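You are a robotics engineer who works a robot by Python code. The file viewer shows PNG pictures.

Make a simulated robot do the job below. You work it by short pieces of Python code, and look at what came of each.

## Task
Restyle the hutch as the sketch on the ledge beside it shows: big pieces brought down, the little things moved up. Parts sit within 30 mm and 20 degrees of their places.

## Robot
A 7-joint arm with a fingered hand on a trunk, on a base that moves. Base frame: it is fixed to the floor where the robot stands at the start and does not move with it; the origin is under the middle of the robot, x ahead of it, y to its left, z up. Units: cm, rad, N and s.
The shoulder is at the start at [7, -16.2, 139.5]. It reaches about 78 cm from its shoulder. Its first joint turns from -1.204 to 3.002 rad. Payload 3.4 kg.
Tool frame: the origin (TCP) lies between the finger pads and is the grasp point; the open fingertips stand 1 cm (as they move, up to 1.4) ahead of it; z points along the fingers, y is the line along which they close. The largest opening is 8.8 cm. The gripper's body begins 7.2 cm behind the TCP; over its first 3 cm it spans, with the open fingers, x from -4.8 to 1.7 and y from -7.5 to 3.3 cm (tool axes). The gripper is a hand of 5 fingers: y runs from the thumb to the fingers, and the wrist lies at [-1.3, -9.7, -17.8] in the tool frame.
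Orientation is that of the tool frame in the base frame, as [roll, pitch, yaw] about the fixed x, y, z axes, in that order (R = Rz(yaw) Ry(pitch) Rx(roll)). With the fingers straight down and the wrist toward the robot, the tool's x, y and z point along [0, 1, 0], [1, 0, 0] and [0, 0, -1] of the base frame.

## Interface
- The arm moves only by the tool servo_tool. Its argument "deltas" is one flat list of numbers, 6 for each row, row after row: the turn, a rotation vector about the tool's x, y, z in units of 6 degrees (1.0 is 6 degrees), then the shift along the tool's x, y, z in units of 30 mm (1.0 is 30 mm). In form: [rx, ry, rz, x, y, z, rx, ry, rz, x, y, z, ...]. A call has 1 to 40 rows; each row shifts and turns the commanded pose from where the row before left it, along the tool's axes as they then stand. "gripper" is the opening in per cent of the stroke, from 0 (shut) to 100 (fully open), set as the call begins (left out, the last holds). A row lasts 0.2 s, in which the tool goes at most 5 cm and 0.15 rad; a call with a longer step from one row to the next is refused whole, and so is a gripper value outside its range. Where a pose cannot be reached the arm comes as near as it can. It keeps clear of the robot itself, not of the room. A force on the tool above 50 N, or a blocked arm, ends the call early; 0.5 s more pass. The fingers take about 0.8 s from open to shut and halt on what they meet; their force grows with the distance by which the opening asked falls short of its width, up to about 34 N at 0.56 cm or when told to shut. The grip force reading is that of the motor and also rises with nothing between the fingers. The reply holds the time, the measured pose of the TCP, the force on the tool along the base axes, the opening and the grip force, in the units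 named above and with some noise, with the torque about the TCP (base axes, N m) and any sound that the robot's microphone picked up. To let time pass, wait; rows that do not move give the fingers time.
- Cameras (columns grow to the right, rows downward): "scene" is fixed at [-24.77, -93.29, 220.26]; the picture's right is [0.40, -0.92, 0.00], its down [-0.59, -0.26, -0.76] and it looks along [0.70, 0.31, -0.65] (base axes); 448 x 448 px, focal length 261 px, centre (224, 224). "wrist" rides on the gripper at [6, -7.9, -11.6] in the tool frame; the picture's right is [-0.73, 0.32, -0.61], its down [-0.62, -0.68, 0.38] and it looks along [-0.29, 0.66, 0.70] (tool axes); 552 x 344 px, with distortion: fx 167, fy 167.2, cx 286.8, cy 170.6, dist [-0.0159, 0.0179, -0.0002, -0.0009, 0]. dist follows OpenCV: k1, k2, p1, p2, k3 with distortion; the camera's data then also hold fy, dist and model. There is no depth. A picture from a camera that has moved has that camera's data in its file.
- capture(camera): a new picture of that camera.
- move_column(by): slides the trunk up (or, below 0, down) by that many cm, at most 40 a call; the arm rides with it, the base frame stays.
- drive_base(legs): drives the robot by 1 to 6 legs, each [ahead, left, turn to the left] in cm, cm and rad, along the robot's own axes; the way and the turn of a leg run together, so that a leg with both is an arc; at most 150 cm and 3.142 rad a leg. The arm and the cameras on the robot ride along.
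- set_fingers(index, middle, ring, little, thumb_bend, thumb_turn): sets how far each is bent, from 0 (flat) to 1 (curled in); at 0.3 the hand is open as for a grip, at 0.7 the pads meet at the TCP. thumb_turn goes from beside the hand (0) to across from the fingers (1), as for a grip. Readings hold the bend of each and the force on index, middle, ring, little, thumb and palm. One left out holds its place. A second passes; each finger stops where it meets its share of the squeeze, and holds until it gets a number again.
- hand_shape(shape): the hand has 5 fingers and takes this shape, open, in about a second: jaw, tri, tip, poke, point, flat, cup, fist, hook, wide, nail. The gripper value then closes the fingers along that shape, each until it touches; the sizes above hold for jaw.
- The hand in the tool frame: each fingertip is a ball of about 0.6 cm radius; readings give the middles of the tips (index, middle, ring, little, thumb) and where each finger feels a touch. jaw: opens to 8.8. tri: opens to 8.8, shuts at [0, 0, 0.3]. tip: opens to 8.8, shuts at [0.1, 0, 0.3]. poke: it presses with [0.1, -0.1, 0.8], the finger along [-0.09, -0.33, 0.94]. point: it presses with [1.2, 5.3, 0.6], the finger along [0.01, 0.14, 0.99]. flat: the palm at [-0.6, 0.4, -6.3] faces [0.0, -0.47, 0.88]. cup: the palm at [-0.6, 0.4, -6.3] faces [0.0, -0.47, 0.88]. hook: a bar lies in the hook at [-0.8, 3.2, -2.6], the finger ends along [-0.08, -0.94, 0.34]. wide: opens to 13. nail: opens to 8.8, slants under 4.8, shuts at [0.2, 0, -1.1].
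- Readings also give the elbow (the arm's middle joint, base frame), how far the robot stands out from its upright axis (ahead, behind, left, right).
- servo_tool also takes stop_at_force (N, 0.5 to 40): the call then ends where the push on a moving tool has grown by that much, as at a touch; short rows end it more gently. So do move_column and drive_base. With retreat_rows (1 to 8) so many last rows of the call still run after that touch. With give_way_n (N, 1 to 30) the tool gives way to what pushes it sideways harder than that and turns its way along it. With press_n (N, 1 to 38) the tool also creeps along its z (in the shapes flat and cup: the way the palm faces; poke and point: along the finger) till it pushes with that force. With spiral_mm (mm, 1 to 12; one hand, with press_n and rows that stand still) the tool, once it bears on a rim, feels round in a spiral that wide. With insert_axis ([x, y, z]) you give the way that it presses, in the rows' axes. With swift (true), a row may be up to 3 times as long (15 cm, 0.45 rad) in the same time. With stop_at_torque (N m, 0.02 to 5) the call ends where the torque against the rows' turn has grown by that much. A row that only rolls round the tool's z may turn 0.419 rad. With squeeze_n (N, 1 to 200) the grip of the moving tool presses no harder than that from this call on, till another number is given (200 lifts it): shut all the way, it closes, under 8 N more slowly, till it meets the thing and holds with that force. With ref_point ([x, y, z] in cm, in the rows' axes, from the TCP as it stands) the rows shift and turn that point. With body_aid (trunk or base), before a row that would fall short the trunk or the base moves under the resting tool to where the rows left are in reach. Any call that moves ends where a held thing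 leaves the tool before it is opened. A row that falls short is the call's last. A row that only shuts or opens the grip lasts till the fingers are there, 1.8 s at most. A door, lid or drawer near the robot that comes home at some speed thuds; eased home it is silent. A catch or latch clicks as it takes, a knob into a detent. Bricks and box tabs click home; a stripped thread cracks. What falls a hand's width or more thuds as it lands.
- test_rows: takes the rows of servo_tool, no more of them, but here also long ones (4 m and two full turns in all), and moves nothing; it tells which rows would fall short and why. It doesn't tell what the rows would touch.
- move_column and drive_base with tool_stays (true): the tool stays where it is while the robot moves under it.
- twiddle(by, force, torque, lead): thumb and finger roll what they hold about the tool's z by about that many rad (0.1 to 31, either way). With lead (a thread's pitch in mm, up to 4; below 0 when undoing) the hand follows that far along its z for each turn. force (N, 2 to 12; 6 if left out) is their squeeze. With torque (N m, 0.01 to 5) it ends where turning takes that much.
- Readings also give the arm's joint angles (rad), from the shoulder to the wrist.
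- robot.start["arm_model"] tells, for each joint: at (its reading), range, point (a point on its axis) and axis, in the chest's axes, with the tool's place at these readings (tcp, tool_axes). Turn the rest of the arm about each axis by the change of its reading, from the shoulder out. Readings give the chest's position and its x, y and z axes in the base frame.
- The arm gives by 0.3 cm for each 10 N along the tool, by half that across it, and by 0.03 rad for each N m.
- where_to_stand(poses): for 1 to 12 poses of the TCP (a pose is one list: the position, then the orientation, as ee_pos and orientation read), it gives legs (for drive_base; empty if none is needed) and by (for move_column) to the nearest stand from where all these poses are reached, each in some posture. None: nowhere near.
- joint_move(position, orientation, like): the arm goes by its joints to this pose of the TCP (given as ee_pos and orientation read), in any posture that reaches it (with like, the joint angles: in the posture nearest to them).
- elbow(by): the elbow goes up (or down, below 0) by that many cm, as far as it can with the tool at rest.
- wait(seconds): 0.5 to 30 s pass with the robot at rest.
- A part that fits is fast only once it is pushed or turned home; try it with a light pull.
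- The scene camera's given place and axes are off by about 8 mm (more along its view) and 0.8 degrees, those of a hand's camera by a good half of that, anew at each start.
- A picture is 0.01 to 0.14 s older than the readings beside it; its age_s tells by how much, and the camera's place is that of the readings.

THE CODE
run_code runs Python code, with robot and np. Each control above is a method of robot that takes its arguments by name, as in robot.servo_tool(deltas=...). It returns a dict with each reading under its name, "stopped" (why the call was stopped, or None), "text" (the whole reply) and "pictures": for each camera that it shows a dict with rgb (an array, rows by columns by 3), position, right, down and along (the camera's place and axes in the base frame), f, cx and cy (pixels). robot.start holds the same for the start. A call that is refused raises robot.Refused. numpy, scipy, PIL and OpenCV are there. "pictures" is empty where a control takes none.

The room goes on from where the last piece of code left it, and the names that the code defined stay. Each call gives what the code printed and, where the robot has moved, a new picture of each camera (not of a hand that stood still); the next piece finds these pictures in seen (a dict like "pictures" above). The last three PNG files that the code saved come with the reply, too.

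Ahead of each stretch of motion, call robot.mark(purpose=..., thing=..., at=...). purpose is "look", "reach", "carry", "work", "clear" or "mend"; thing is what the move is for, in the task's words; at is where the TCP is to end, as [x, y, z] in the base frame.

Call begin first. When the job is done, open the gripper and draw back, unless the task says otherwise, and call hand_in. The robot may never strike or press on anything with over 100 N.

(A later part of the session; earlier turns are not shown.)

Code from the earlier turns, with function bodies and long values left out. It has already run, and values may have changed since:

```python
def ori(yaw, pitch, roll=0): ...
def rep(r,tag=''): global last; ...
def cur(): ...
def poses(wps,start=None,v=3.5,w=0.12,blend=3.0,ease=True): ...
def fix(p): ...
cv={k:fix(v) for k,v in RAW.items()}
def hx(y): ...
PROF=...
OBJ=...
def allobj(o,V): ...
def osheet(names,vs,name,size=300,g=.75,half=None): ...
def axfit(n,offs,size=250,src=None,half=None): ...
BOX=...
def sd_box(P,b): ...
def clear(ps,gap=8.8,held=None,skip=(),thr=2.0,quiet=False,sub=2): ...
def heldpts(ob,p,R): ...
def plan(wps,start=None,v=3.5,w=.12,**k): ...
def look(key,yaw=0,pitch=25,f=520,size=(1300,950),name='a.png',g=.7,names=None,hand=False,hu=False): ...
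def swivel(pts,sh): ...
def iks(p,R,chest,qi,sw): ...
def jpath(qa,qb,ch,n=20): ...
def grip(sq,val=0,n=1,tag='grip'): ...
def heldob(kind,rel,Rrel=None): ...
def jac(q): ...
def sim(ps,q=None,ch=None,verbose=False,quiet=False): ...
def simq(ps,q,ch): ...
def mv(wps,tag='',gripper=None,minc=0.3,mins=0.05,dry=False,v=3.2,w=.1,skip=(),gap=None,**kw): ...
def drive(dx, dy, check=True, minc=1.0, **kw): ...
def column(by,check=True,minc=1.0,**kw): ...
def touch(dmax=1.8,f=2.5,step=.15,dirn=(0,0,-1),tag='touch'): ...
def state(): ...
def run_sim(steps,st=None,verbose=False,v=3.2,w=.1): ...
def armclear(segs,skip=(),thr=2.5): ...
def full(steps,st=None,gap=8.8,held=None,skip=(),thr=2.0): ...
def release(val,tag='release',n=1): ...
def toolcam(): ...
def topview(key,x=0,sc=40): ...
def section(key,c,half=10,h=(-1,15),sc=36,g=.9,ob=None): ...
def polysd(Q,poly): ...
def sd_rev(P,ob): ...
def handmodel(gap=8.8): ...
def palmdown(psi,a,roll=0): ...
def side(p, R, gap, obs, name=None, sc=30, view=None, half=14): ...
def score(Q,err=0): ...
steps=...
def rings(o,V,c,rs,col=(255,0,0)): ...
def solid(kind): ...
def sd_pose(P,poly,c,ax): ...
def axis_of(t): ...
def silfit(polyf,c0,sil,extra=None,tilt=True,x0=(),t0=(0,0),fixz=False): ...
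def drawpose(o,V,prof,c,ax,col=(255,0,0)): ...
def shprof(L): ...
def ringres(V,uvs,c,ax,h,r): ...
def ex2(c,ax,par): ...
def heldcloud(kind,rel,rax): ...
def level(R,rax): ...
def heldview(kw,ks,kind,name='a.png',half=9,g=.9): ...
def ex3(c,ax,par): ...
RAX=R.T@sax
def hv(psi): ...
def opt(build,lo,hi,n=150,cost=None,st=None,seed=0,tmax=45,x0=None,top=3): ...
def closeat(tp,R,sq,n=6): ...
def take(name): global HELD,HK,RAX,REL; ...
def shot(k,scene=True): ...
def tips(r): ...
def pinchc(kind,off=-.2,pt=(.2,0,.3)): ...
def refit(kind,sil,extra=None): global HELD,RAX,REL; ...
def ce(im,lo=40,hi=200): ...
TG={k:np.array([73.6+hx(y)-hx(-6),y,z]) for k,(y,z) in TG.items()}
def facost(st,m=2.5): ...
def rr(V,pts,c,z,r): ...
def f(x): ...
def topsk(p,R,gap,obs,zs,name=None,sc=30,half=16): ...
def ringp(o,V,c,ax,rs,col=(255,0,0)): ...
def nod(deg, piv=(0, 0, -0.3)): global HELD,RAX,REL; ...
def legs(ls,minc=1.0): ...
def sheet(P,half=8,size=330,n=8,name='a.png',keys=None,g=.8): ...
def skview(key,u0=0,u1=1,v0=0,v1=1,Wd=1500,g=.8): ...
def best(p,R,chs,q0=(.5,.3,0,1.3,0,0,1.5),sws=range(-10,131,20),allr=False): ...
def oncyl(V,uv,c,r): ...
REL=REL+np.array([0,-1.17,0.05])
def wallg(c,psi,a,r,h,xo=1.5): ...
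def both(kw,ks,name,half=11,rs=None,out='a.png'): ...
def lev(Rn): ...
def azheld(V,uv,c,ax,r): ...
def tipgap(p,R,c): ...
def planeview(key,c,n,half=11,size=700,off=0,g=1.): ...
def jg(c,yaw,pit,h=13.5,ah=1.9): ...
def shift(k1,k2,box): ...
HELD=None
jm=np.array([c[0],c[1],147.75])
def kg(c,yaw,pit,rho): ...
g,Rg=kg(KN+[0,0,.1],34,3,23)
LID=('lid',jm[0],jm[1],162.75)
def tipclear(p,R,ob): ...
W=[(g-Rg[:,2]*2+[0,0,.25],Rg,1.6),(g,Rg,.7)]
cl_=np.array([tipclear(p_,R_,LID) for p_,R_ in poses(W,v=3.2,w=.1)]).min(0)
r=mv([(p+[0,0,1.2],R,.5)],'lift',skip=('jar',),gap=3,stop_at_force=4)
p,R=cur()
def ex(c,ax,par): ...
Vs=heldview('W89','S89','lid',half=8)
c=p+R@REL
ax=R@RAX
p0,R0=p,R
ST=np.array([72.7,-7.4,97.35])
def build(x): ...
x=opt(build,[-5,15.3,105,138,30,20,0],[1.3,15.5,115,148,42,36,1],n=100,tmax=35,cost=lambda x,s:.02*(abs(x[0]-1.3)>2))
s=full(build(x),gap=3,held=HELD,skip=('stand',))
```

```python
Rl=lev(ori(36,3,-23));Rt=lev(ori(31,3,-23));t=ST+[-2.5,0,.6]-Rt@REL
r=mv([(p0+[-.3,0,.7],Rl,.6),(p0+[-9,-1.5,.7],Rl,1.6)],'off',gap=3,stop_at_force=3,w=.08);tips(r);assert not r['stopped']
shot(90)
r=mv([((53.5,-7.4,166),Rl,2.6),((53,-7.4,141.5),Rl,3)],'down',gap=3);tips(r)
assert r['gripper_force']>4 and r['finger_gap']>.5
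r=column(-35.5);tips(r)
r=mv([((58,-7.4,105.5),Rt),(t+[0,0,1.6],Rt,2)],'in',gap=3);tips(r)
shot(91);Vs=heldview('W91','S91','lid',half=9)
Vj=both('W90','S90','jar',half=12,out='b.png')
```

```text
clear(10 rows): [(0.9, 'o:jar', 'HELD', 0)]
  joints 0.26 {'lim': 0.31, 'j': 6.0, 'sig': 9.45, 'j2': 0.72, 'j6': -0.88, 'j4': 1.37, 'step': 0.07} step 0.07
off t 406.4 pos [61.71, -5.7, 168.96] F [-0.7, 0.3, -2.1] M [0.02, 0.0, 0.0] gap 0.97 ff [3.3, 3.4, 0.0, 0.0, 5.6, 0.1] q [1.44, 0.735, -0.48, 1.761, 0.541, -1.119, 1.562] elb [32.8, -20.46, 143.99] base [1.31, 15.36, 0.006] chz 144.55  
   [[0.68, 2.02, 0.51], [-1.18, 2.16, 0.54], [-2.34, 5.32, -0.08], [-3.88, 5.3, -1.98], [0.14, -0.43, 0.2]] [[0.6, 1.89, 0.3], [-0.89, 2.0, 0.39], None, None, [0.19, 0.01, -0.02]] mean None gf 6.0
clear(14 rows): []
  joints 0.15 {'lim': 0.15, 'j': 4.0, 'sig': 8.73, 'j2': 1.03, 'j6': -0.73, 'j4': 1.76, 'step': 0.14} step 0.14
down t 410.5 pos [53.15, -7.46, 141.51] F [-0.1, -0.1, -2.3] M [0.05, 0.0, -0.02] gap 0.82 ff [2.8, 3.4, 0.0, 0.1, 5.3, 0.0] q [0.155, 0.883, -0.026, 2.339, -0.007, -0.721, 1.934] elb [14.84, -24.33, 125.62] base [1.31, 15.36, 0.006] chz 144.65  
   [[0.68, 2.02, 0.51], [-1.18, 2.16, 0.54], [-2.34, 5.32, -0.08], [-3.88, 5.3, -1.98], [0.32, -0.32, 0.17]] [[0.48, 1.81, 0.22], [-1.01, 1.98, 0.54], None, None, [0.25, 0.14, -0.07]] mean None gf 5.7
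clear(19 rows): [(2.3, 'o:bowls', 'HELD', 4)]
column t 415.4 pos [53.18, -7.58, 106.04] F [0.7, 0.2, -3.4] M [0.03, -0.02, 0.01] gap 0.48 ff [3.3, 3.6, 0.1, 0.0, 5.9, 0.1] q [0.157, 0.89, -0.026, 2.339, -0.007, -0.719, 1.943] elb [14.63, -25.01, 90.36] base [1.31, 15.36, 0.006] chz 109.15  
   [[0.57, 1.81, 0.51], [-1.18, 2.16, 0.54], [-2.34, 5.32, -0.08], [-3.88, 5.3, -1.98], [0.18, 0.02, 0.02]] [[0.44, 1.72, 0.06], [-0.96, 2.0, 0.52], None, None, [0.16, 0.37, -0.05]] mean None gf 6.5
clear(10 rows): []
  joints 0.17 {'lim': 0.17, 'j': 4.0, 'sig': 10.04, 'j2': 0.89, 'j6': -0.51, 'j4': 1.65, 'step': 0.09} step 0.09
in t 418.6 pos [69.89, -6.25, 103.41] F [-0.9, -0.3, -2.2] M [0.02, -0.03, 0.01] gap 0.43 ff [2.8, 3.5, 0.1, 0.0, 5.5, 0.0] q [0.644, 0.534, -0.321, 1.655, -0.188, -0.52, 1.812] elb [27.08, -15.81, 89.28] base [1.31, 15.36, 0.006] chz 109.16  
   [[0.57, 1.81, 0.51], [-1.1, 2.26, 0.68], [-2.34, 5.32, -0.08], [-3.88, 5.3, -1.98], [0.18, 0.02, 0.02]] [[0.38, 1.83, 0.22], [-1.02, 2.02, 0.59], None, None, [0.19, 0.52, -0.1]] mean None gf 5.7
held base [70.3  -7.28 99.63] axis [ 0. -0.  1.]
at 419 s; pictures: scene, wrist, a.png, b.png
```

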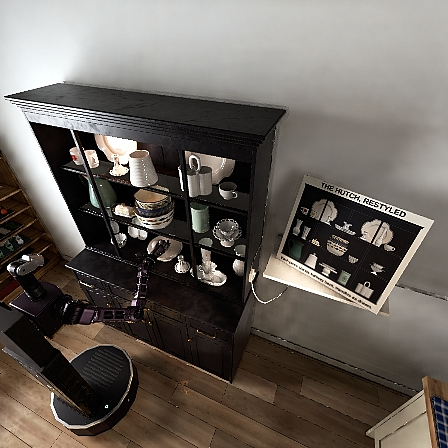

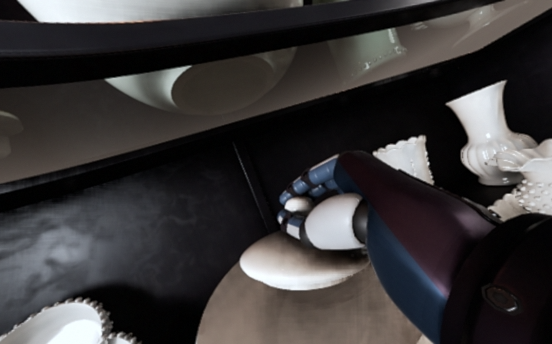

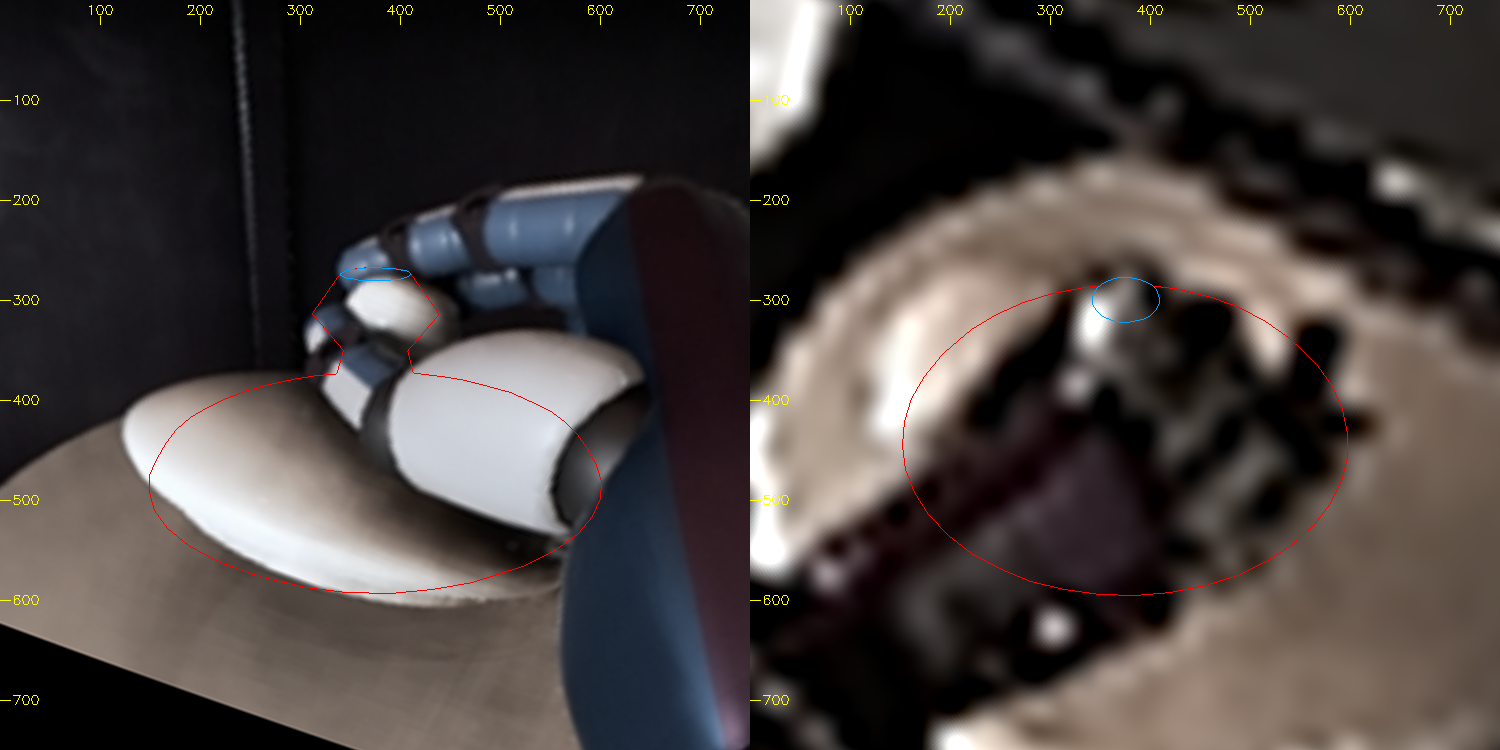

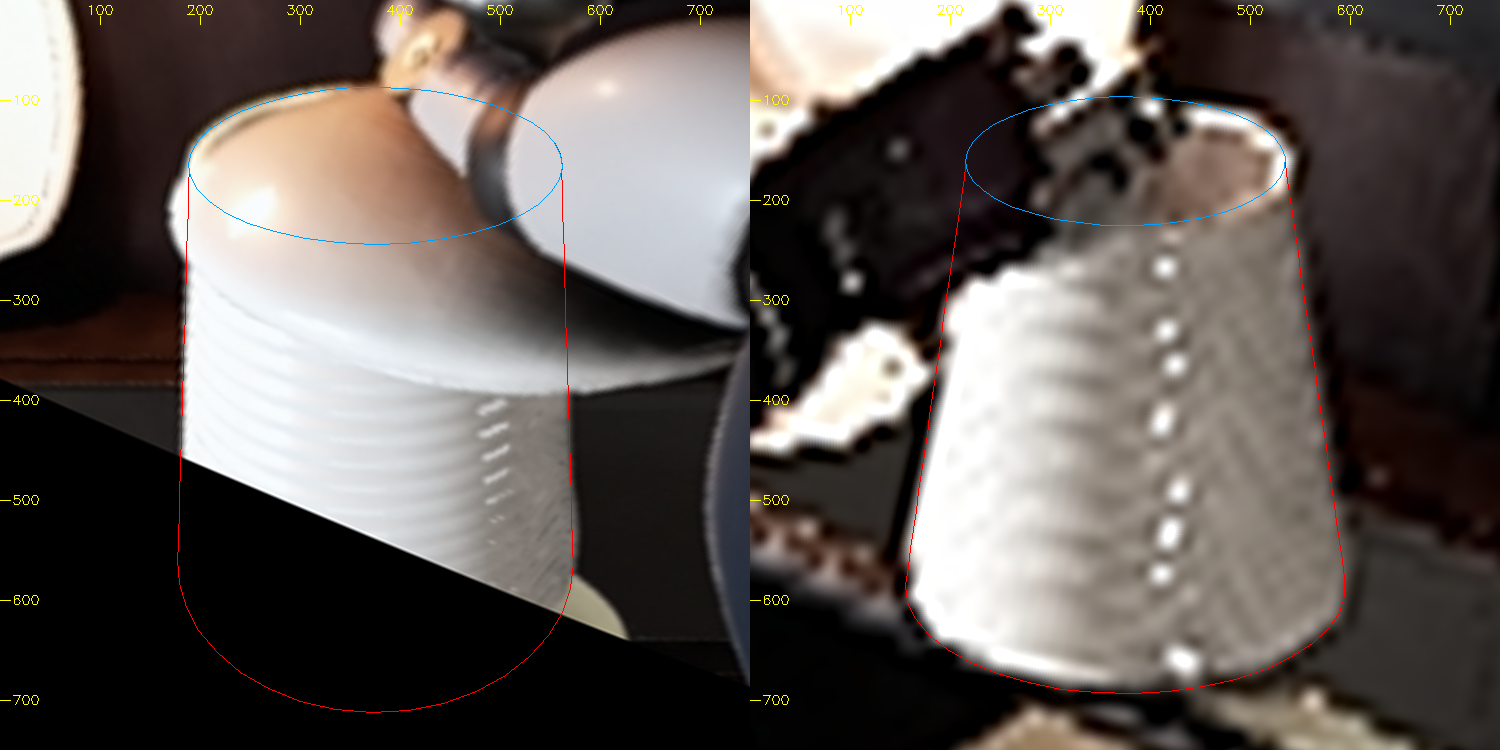

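```python
r=touch(3.0,f=2.8,step=.2);tips(r)
shot(92);Vs=heldview('W92','S92','lid',half=9)
```

```text
touch t 420.3 pos [69.8, -6.43, 102.62] F [-0.4, -0.2, -0.7] M [0.0, -0.03, -0.01] gap 0.37 ff [3.3, 3.6, 0.0, 0.0, 5.5, 0.0] q [0.627, 0.527, -0.311, 1.651, -0.201, -0.504, 1.81] elb [26.94, -15.58, 88.86] base [1.31, 15.36, 0.006] chz 109.15 STOP stopped in row 6: the force on the tool changed by as much as was asked; the commanded pose now lies on the row's line, as far along as the tool got
   [[0.57, 1.81, 0.51], [-0.92, 2.32, 0.76], [-2.34, 5.32, -0.08], [-3.88, 5.3, -1.98], [0.18, 0.02, 0.02]] [[0.47, 1.83, 0.02], [-1.02, 2.07, 0.56], None, None, [0.07, 0.5, -0.09]] mean None gf 5.7
held base [70.2  -7.47 98.84] axis [0. 0. 1.]
at 420 s; pictures: scene, wrist, a.png
```

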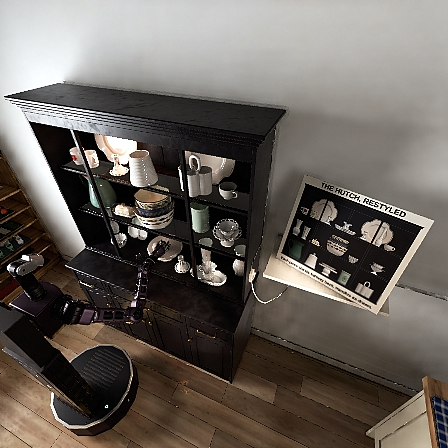

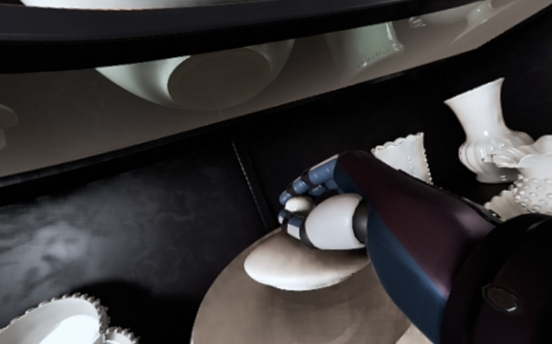

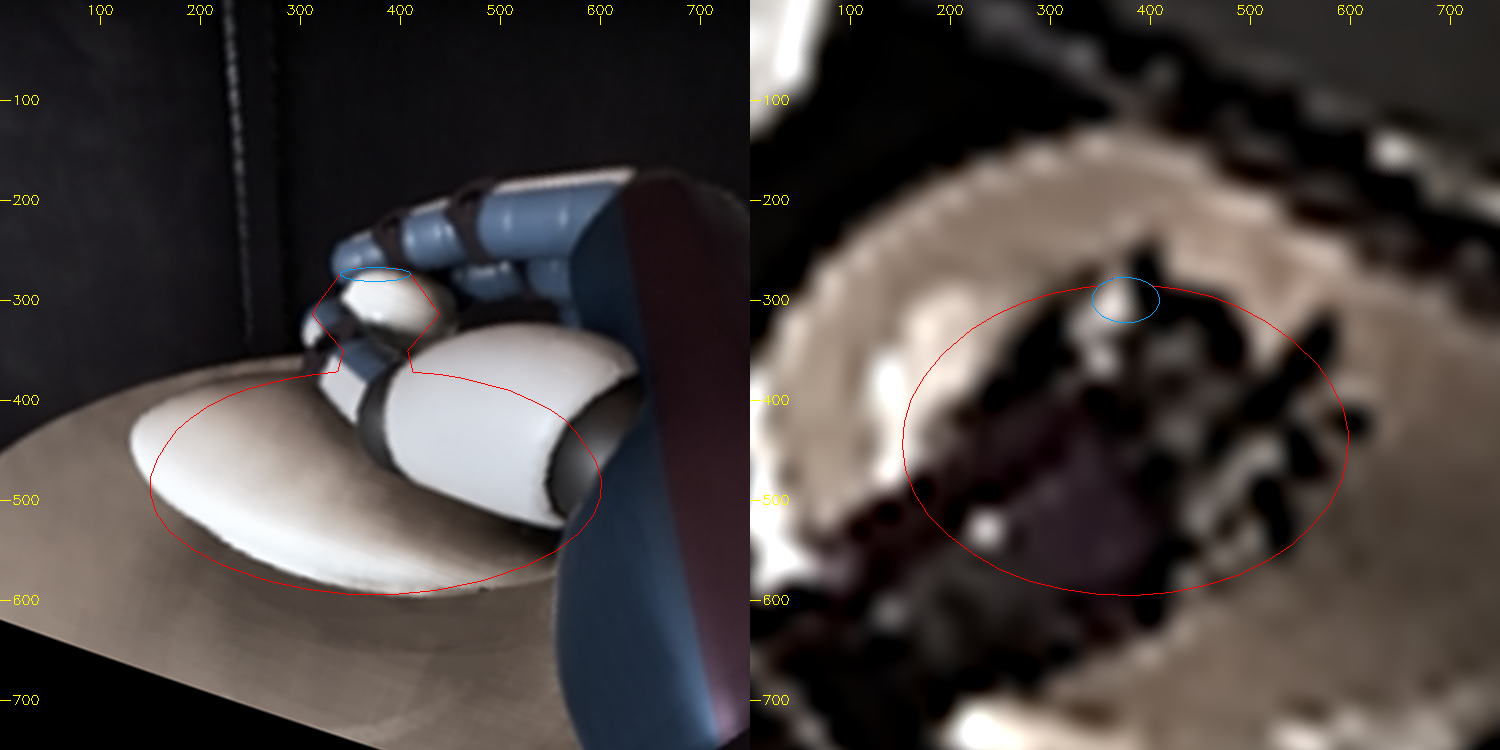

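```python
import inspect
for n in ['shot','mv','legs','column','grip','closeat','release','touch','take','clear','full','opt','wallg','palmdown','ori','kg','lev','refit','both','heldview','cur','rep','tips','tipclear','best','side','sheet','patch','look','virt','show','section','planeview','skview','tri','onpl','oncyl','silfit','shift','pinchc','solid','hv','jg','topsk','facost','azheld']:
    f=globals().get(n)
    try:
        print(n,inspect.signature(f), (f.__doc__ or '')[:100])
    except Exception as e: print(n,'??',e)
print(OBJ); print(BOX); print(PROF.keys()); print(TG)
shot(93)
```

```text
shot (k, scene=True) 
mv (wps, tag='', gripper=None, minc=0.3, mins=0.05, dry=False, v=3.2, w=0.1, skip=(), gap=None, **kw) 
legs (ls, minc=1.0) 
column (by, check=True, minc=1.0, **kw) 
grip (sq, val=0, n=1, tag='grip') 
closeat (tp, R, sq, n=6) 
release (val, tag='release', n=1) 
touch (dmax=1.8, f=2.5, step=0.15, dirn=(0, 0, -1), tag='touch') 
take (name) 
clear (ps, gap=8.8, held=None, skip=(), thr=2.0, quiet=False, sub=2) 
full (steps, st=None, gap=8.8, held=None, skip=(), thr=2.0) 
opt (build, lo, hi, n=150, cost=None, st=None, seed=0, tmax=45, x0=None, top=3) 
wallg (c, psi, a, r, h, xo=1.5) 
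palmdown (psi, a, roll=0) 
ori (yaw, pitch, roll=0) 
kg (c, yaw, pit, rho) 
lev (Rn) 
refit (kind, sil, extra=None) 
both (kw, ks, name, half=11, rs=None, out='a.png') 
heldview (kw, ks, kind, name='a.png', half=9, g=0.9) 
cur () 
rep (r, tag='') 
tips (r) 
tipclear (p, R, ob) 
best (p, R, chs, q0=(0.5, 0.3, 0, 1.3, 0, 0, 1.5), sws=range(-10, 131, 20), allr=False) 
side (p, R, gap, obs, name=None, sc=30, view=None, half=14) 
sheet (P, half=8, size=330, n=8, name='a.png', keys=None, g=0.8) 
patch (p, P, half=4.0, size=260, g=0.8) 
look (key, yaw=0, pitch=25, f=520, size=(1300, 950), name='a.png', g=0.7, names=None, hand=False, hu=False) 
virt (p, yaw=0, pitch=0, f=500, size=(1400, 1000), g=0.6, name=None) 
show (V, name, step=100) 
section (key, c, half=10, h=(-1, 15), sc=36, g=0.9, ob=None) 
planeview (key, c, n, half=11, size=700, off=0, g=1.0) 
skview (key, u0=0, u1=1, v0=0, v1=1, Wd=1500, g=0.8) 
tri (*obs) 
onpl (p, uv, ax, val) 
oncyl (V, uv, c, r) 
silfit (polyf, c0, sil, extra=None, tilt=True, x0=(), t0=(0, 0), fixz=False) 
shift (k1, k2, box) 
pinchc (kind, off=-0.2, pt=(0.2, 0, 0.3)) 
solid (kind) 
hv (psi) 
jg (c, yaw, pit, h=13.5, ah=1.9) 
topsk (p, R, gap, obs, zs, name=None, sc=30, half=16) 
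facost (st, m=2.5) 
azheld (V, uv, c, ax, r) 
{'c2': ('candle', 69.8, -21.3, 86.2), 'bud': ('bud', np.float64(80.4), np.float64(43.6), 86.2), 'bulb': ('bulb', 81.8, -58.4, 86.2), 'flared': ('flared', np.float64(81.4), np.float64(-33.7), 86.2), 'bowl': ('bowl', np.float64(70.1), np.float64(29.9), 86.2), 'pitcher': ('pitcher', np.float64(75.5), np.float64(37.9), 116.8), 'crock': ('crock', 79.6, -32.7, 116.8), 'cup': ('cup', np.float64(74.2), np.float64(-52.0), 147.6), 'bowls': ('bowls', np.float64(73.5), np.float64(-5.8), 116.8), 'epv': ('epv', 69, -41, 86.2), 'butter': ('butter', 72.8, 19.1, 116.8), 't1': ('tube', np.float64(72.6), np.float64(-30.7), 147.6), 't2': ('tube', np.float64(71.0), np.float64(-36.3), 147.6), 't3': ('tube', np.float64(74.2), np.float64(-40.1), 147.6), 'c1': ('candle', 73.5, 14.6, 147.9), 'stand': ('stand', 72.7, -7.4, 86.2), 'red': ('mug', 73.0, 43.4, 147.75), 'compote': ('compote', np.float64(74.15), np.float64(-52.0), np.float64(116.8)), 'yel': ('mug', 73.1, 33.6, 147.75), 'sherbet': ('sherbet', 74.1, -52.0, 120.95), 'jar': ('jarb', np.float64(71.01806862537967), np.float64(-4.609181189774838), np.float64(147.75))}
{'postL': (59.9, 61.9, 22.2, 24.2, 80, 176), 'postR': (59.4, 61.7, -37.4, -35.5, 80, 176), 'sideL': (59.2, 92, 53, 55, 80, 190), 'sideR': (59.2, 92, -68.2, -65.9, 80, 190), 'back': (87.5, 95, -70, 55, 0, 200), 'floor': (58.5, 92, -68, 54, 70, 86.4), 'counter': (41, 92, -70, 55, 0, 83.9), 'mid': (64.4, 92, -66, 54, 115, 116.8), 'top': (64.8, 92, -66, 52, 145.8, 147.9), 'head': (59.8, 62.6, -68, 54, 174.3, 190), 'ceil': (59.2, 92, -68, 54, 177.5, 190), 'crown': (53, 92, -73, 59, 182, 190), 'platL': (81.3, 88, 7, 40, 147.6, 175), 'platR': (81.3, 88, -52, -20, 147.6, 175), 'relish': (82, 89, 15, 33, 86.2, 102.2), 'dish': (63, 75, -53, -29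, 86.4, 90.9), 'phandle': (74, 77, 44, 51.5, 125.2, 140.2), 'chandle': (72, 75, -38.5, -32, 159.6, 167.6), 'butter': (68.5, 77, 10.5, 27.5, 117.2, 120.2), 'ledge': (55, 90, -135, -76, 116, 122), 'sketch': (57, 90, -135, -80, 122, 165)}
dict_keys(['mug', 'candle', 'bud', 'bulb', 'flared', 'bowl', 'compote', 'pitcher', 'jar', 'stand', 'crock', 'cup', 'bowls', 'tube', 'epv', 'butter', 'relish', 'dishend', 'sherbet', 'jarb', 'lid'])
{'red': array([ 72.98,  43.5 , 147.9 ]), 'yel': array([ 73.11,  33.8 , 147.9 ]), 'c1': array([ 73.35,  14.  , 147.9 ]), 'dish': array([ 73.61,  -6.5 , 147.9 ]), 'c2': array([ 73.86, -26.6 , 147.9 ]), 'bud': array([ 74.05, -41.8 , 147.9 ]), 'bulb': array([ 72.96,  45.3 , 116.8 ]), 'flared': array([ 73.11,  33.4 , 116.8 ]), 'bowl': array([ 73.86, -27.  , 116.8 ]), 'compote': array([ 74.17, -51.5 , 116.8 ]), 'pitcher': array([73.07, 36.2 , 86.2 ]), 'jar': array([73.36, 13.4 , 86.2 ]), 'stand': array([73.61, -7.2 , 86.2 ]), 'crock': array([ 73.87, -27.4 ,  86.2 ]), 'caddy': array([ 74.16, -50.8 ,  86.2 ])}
at 420 s; pictures: none, as the robot has not moved
```

```python
from PIL import Image
Image.fromarray(cv['W93']['rgb']).resize((1104,688),Image.BICUBIC).save('a.png')
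look('S93',name='b.png')
print(cur())
print(cv.keys())
```

```text
Traceback (most recent call last):
  File "code163", line 2, in <module>
    Image.fromarray(cv['W93']['rgb']).resize((1104,688),Image.BICUBIC).save('a.png')
    ~~~~~~~~~~~~~~~^^^^^^^^^^^^^^^^^^
TypeError: Cannot handle this data type: (1, 1, 3), <f8
at 420 s; pictures: none, as the robot has not moved
```

```python
a=cv['W93']['rgb'];print(a.min(),a.max(),cv['W93'].keys())
def sv(k,name='a.png',s=2,g=0.8):
    a=np.asarray(cv[k]['rgb'],float)
    if a.max()>1.5:a=a/255
    a=(np.clip(a,0,1)**g*255).astype(np.uint8)
    Image.fromarray(a).resize((a.shape[1]*s,a.shape[0]*s),Image.BICUBIC).save(name)
sv('W93')
look('S93',name='b.png')
print(cur())
```

```text
0.0 255.0 dict_keys(['position', 'right', 'down', 'along', 'f', 'cx', 'cy', 'fy', 'dist', 'model', 'age_s', 'rgb'])
(array([ 69.8 ,  -6.43, 102.62]), array([[-0.13,  0.5 ,  0.86],
       [ 0.51, -0.71,  0.49],
       [ 0.85,  0.5 , -0.17]]))
at 420 s; pictures: a.png, b.png
```

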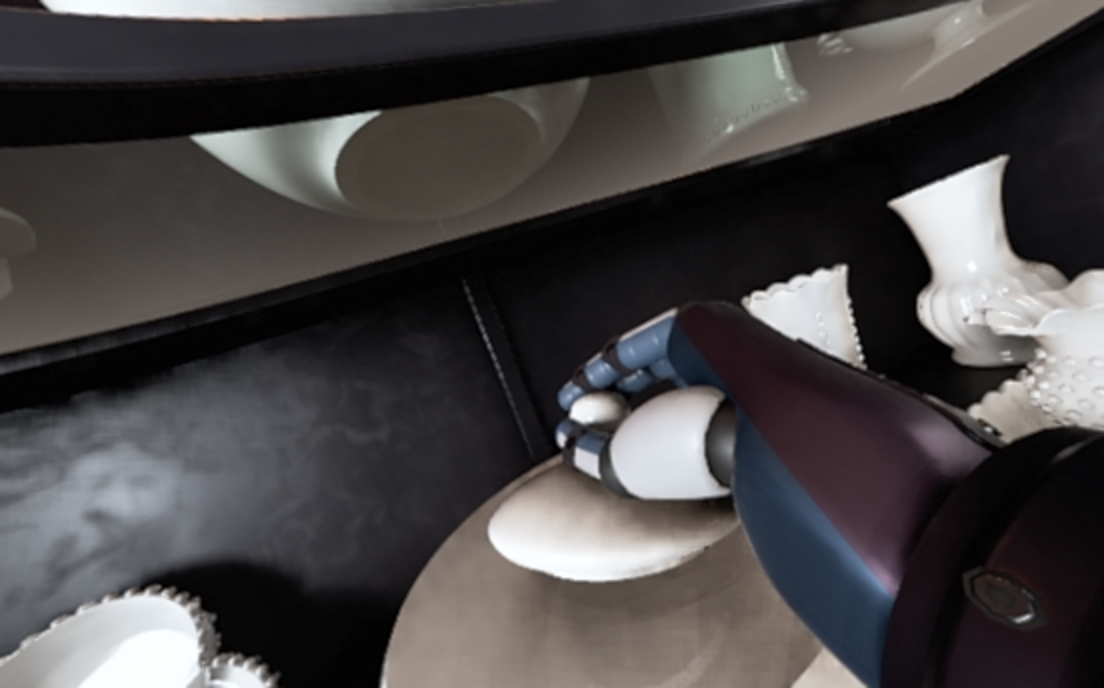

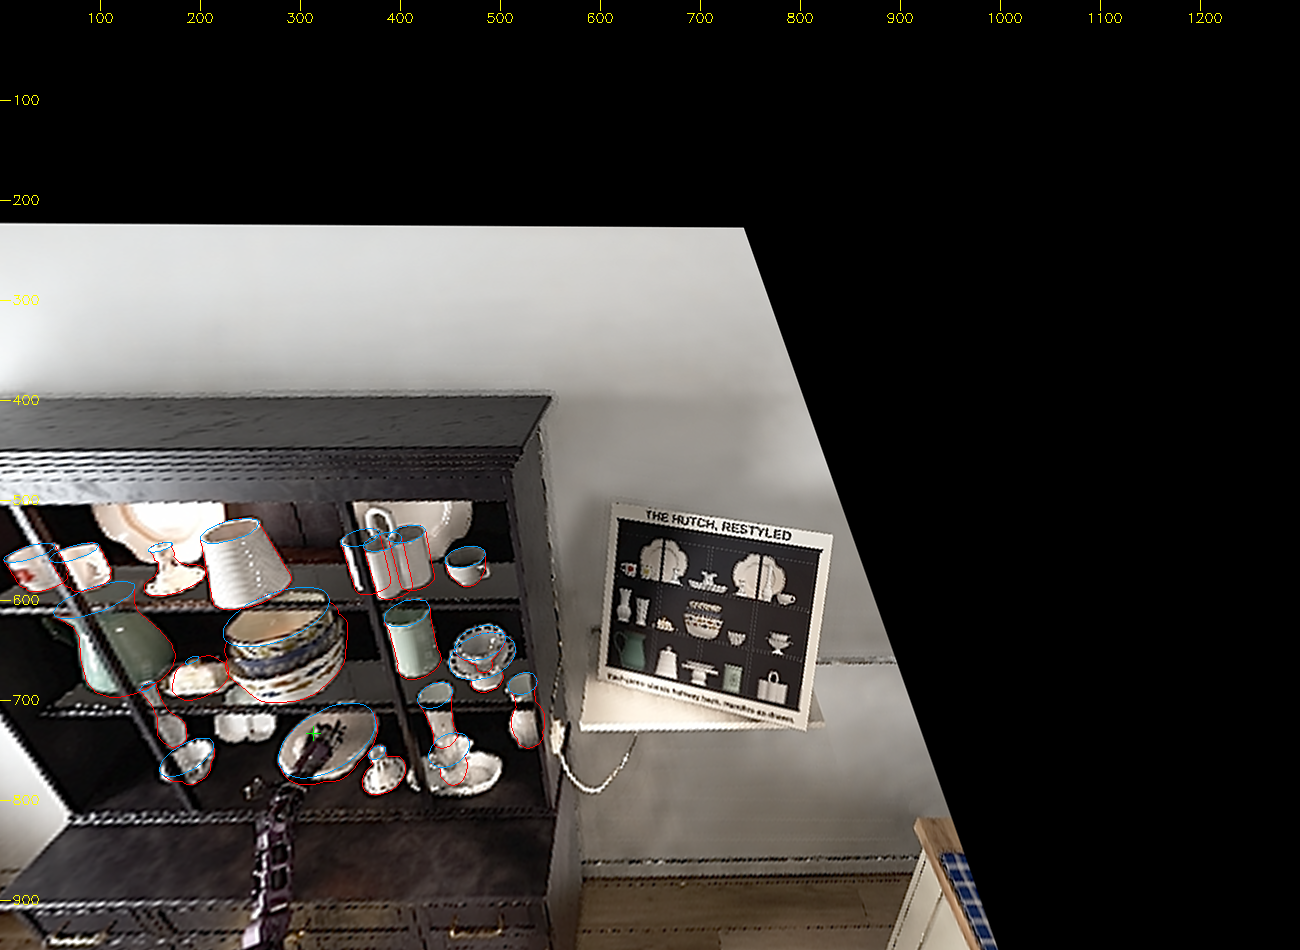

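```python
p,R=cur()
robot.mark(purpose='carry',thing='jar lid',at=[float(p[0]),float(p[1]),float(p[2]-0.7)])
r=touch(dmax=0.7,f=2.5,step=0.15)
print(r['text'])
shot(94); sv('W94')
```

```text
touch t 421.6 pos [69.64, -6.36, 102.45] F [0.3, 0.7, -0.7] M [-0.02, -0.02, -0.03] gap 0.37 ff [3.6, 3.9, 0.1, 0.0, 5.5, 0.0] q [0.621, 0.525, -0.305, 1.653, -0.202, -0.501, 1.81] elb [26.57, -15.35, 88.92] base [1.31, 15.35, 0.006] chz 109.15 STOP stopped in row 4: the force on the tool changed by as much as was asked; the commanded pose now lies on the row's line, as far along as the tool got
clock: 421.6
ee_pos: [69.64, -6.36, 102.45]
orientation: [1.895, -1.016, 1.812]
force: [0.3, 0.7, -0.7]
moment: [-0.02, -0.02, -0.03]
finger_gap: 0.37
gripper_force: 6.6
shape: fingers
bend: [0.57, 0.52, 0.28, 0.2, 0.77, 1.0]
finger forces: [3.6, 3.9, 0.1, 0.0, 5.5, 0.0]
fingertips: [[0.68, 1.79, 0.49], [-0.92, 2.32, 0.76], [-2.34, 5.32, -0.08], [-3.88, 5.3, -1.98], [0.13, -0.01, -0.01]]
touch: [[0.38, 1.81, 0.02], [-1.01, 2.16, 0.63], -, -, [0.14, 0.55, -0.14]]
joint angles: [0.621, 0.525, -0.305, 1.653, -0.202, -0.501, 1.81]
elbow: [26.57, -15.35, 88.92]
joints allow a turn about the tool's z of: [2.094, -5.411]
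trunk travel left (down, up): [-57.9, 36.1]
robot x, y, heading: [1.31, 15.35, 0.006]
stands out: [71.8, 26.1, 26.1, 38.1]
chest position: [1.47, 14.99, 109.15]
chest axes: [[1.0, 0.0092, -0.0009], [-0.0092, 1.0, 0.0017], [0.0009, -0.0017, 1.0]]
stopped in row 4: the force on the tool changed by as much as was asked; the commanded pose now lies on the row's line, as far along as the tool got
at 422 s; pictures: scene, wrist, a.png
```

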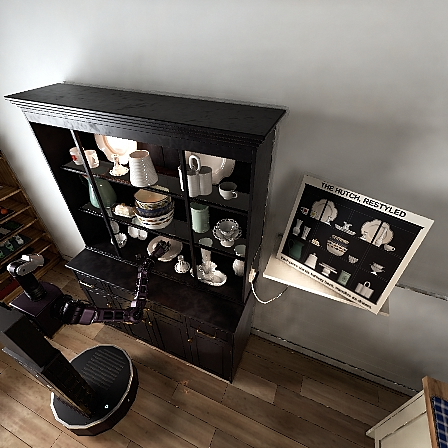

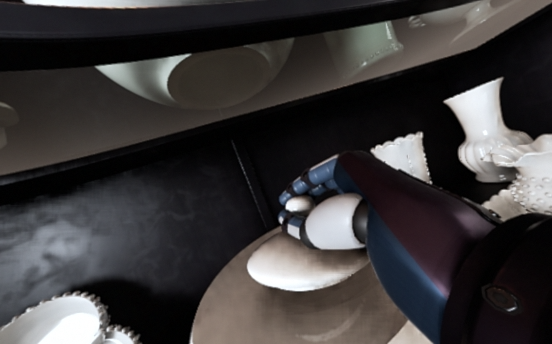

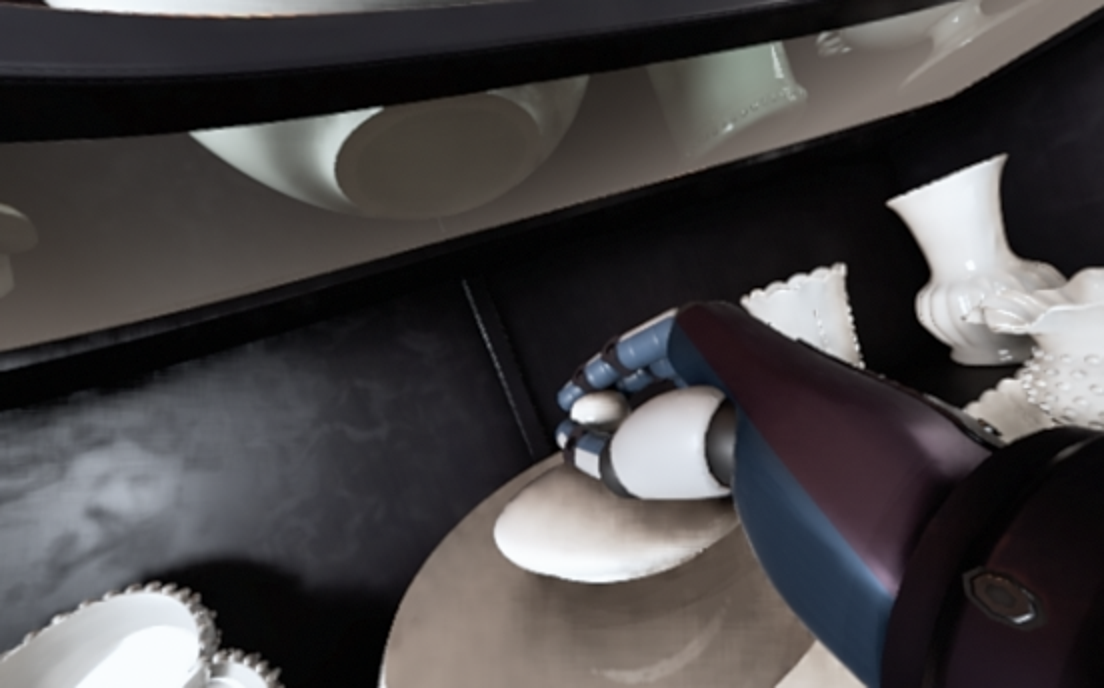

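```python
p,R=cur()
robot.mark(purpose='clear',thing='jar lid',at=[float(x) for x in p-R[:,2]*6])
r=robot.set_fingers(index=0.42,middle=0.42,thumb_bend=0.56)
rep(r,'open'); print(r['bend'],r['fingertips'])
shot(95); sv('W95')
```

```text
open t 422.8 pos [69.69, -6.41, 102.46] F [0.3, 0.2, 0.3] M [-0.03, -0.01, 0.0] gap 3.79 ff [0.0, 0.0, 0.0, 0.1, 0.1, 0.0] q [0.62, 0.527, -0.305, 1.655, -0.201, -0.501, 1.81] elb [26.57, -15.35, 88.92] base [1.31, 15.36, 0.006] chz 109.16  
[0.46, 0.42, 0.28, 0.2, 0.5, 1.0] [[0.49, 3.03, 0.41], [-0.92, 3.62, 0.46], [-2.34, 5.32, -0.08], [-3.88, 5.3, -1.98], [-0.1, -2.09, 0.18]]
at 423 s; pictures: scene, wrist, a.png
```

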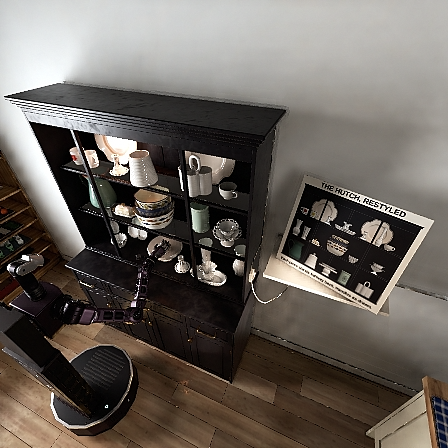

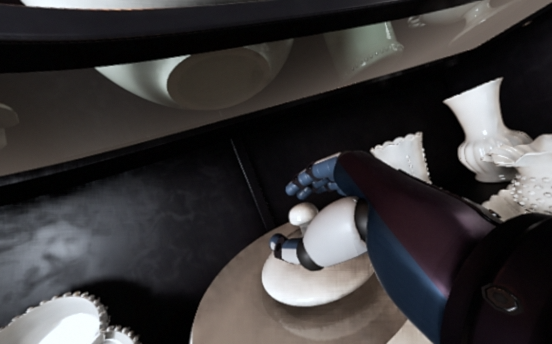

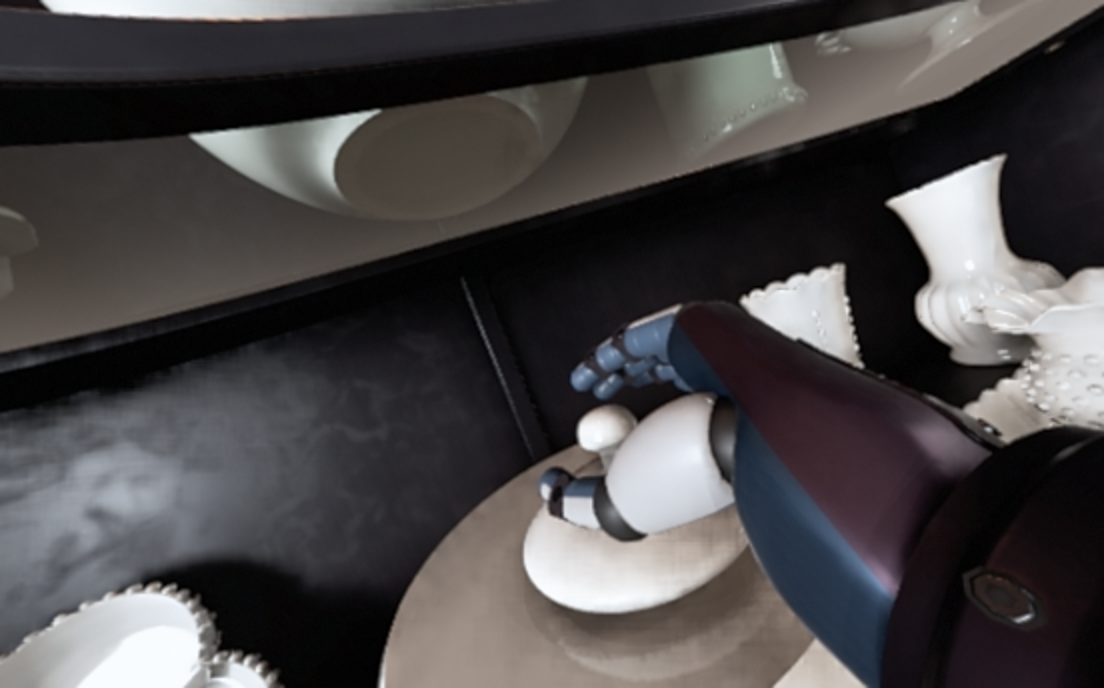

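```python
HELD=None
np.set_printoptions(precision=2,suppress=True)
print(palmdown(0,31)); print(palmdown(20,31)); print(wallg(np.array([71,-4.6,147.75]),0,31,5.0,12.0,1.2))
print(PROF['jarb'],PROF['lid'],PROF['crock'],PROF['pitcher'])
import dis
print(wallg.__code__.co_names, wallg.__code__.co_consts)
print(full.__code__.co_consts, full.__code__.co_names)
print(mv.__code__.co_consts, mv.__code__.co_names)
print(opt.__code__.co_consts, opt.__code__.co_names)
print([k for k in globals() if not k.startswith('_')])
```

```text
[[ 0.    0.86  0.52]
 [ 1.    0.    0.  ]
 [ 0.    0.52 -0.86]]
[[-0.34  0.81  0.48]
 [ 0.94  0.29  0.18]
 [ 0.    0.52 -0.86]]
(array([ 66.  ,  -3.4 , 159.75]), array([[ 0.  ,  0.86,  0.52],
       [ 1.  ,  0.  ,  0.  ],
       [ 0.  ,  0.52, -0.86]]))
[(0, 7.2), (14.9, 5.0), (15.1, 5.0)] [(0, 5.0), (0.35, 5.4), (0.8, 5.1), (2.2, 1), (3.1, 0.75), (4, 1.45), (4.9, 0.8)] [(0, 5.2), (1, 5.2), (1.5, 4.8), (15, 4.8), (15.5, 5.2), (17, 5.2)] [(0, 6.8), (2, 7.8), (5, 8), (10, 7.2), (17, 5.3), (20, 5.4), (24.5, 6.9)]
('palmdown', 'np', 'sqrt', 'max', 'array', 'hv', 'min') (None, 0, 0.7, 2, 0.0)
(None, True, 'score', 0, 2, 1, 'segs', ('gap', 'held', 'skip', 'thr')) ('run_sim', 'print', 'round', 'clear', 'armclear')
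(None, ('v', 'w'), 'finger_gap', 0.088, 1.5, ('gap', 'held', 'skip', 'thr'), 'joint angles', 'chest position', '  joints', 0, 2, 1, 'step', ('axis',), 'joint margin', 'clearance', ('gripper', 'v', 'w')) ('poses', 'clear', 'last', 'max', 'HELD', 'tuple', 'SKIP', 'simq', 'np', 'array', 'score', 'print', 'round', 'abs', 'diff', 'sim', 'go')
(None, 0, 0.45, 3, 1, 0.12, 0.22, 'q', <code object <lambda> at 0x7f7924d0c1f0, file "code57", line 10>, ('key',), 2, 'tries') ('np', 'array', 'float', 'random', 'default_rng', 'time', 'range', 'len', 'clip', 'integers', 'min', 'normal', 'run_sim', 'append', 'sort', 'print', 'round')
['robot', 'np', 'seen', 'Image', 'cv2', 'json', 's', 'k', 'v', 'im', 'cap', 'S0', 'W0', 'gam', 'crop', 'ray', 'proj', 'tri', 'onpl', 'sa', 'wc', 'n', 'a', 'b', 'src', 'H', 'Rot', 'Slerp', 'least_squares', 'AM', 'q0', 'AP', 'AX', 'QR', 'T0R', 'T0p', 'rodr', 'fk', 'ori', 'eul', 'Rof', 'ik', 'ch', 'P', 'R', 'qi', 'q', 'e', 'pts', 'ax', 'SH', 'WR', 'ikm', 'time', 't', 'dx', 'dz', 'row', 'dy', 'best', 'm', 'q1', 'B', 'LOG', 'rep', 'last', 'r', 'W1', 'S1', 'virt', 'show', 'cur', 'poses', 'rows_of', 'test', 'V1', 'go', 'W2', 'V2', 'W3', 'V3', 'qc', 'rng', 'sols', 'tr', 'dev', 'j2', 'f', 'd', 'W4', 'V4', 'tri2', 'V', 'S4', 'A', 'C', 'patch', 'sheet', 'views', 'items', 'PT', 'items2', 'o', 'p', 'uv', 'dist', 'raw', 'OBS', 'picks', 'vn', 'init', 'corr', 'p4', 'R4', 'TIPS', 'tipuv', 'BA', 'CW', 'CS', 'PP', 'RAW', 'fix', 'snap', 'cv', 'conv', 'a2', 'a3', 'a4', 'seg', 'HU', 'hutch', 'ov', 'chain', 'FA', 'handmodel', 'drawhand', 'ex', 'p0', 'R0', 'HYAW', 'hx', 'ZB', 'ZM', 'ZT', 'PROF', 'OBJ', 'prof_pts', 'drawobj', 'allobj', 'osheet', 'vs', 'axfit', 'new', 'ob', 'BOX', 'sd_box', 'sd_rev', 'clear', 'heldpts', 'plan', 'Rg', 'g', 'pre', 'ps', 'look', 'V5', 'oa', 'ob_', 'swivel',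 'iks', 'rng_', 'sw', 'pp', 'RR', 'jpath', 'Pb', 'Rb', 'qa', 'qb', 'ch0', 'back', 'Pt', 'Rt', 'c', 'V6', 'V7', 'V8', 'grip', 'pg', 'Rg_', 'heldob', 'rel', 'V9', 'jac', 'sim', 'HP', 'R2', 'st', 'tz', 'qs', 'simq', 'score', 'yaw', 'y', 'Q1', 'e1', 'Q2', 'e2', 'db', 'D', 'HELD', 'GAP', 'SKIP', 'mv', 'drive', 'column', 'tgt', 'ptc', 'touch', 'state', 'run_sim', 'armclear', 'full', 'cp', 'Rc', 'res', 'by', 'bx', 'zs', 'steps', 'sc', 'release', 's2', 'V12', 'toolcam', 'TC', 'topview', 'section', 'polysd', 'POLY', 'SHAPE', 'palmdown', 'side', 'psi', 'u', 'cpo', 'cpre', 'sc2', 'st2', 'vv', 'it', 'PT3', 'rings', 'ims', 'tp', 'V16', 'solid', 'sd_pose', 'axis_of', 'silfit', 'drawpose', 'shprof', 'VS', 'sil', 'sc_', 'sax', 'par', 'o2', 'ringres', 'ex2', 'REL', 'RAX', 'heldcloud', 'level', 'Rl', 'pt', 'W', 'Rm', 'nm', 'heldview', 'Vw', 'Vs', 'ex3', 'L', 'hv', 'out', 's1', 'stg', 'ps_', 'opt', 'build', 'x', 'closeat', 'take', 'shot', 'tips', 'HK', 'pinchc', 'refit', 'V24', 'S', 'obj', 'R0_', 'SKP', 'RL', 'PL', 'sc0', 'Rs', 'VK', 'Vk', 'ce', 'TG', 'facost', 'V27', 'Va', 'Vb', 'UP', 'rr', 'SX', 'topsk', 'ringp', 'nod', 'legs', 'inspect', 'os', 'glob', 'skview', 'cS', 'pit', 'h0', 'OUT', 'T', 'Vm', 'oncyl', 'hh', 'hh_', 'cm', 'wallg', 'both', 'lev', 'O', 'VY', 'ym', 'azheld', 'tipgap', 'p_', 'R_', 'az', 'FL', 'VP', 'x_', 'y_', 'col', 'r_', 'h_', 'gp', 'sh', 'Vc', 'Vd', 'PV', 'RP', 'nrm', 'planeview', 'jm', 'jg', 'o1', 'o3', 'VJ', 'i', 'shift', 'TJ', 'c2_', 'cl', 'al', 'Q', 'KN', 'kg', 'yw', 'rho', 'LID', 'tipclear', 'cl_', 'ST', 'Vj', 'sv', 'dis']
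at 423 s; pictures: none, as the robot has not moved
```

```python
SHAPE='jaw'
J=np.array(OBJ['jar'][1:],float)
ims=[]
for a_,h_ in [(25,11.6),(31,12.0),(37,12.3)]:
    p_,R_=wallg(J,0,a_,5.2,h_,1.2)
    row=[]
    for gp in (3.4,0.5):
        im=side(p_,R_,gp,[OBJ['jar']],sc=18,half=14)
        row.append(np.asarray(im))
    ims.append(np.vstack(row))
Image.fromarray(np.hstack(ims)).save('a.png')
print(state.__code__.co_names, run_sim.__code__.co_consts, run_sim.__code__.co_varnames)
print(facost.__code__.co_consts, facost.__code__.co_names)
print(steps)
```

```text
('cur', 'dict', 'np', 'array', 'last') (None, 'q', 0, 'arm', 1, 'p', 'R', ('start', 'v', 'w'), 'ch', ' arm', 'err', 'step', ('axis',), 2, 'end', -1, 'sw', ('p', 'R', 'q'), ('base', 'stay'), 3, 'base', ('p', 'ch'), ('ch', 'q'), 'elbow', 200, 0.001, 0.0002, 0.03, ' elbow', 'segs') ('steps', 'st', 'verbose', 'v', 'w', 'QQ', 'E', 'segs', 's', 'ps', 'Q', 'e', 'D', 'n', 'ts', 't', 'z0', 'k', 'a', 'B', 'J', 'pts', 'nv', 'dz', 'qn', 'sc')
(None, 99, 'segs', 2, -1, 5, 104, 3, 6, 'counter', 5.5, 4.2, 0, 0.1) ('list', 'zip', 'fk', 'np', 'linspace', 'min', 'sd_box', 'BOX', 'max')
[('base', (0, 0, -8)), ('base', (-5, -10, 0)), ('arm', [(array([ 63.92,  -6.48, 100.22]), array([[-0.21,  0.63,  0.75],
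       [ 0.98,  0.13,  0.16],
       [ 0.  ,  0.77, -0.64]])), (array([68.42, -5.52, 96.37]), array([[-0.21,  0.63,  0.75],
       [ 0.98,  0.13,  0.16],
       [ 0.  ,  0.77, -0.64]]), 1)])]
at 423 s; pictures: a.png
```

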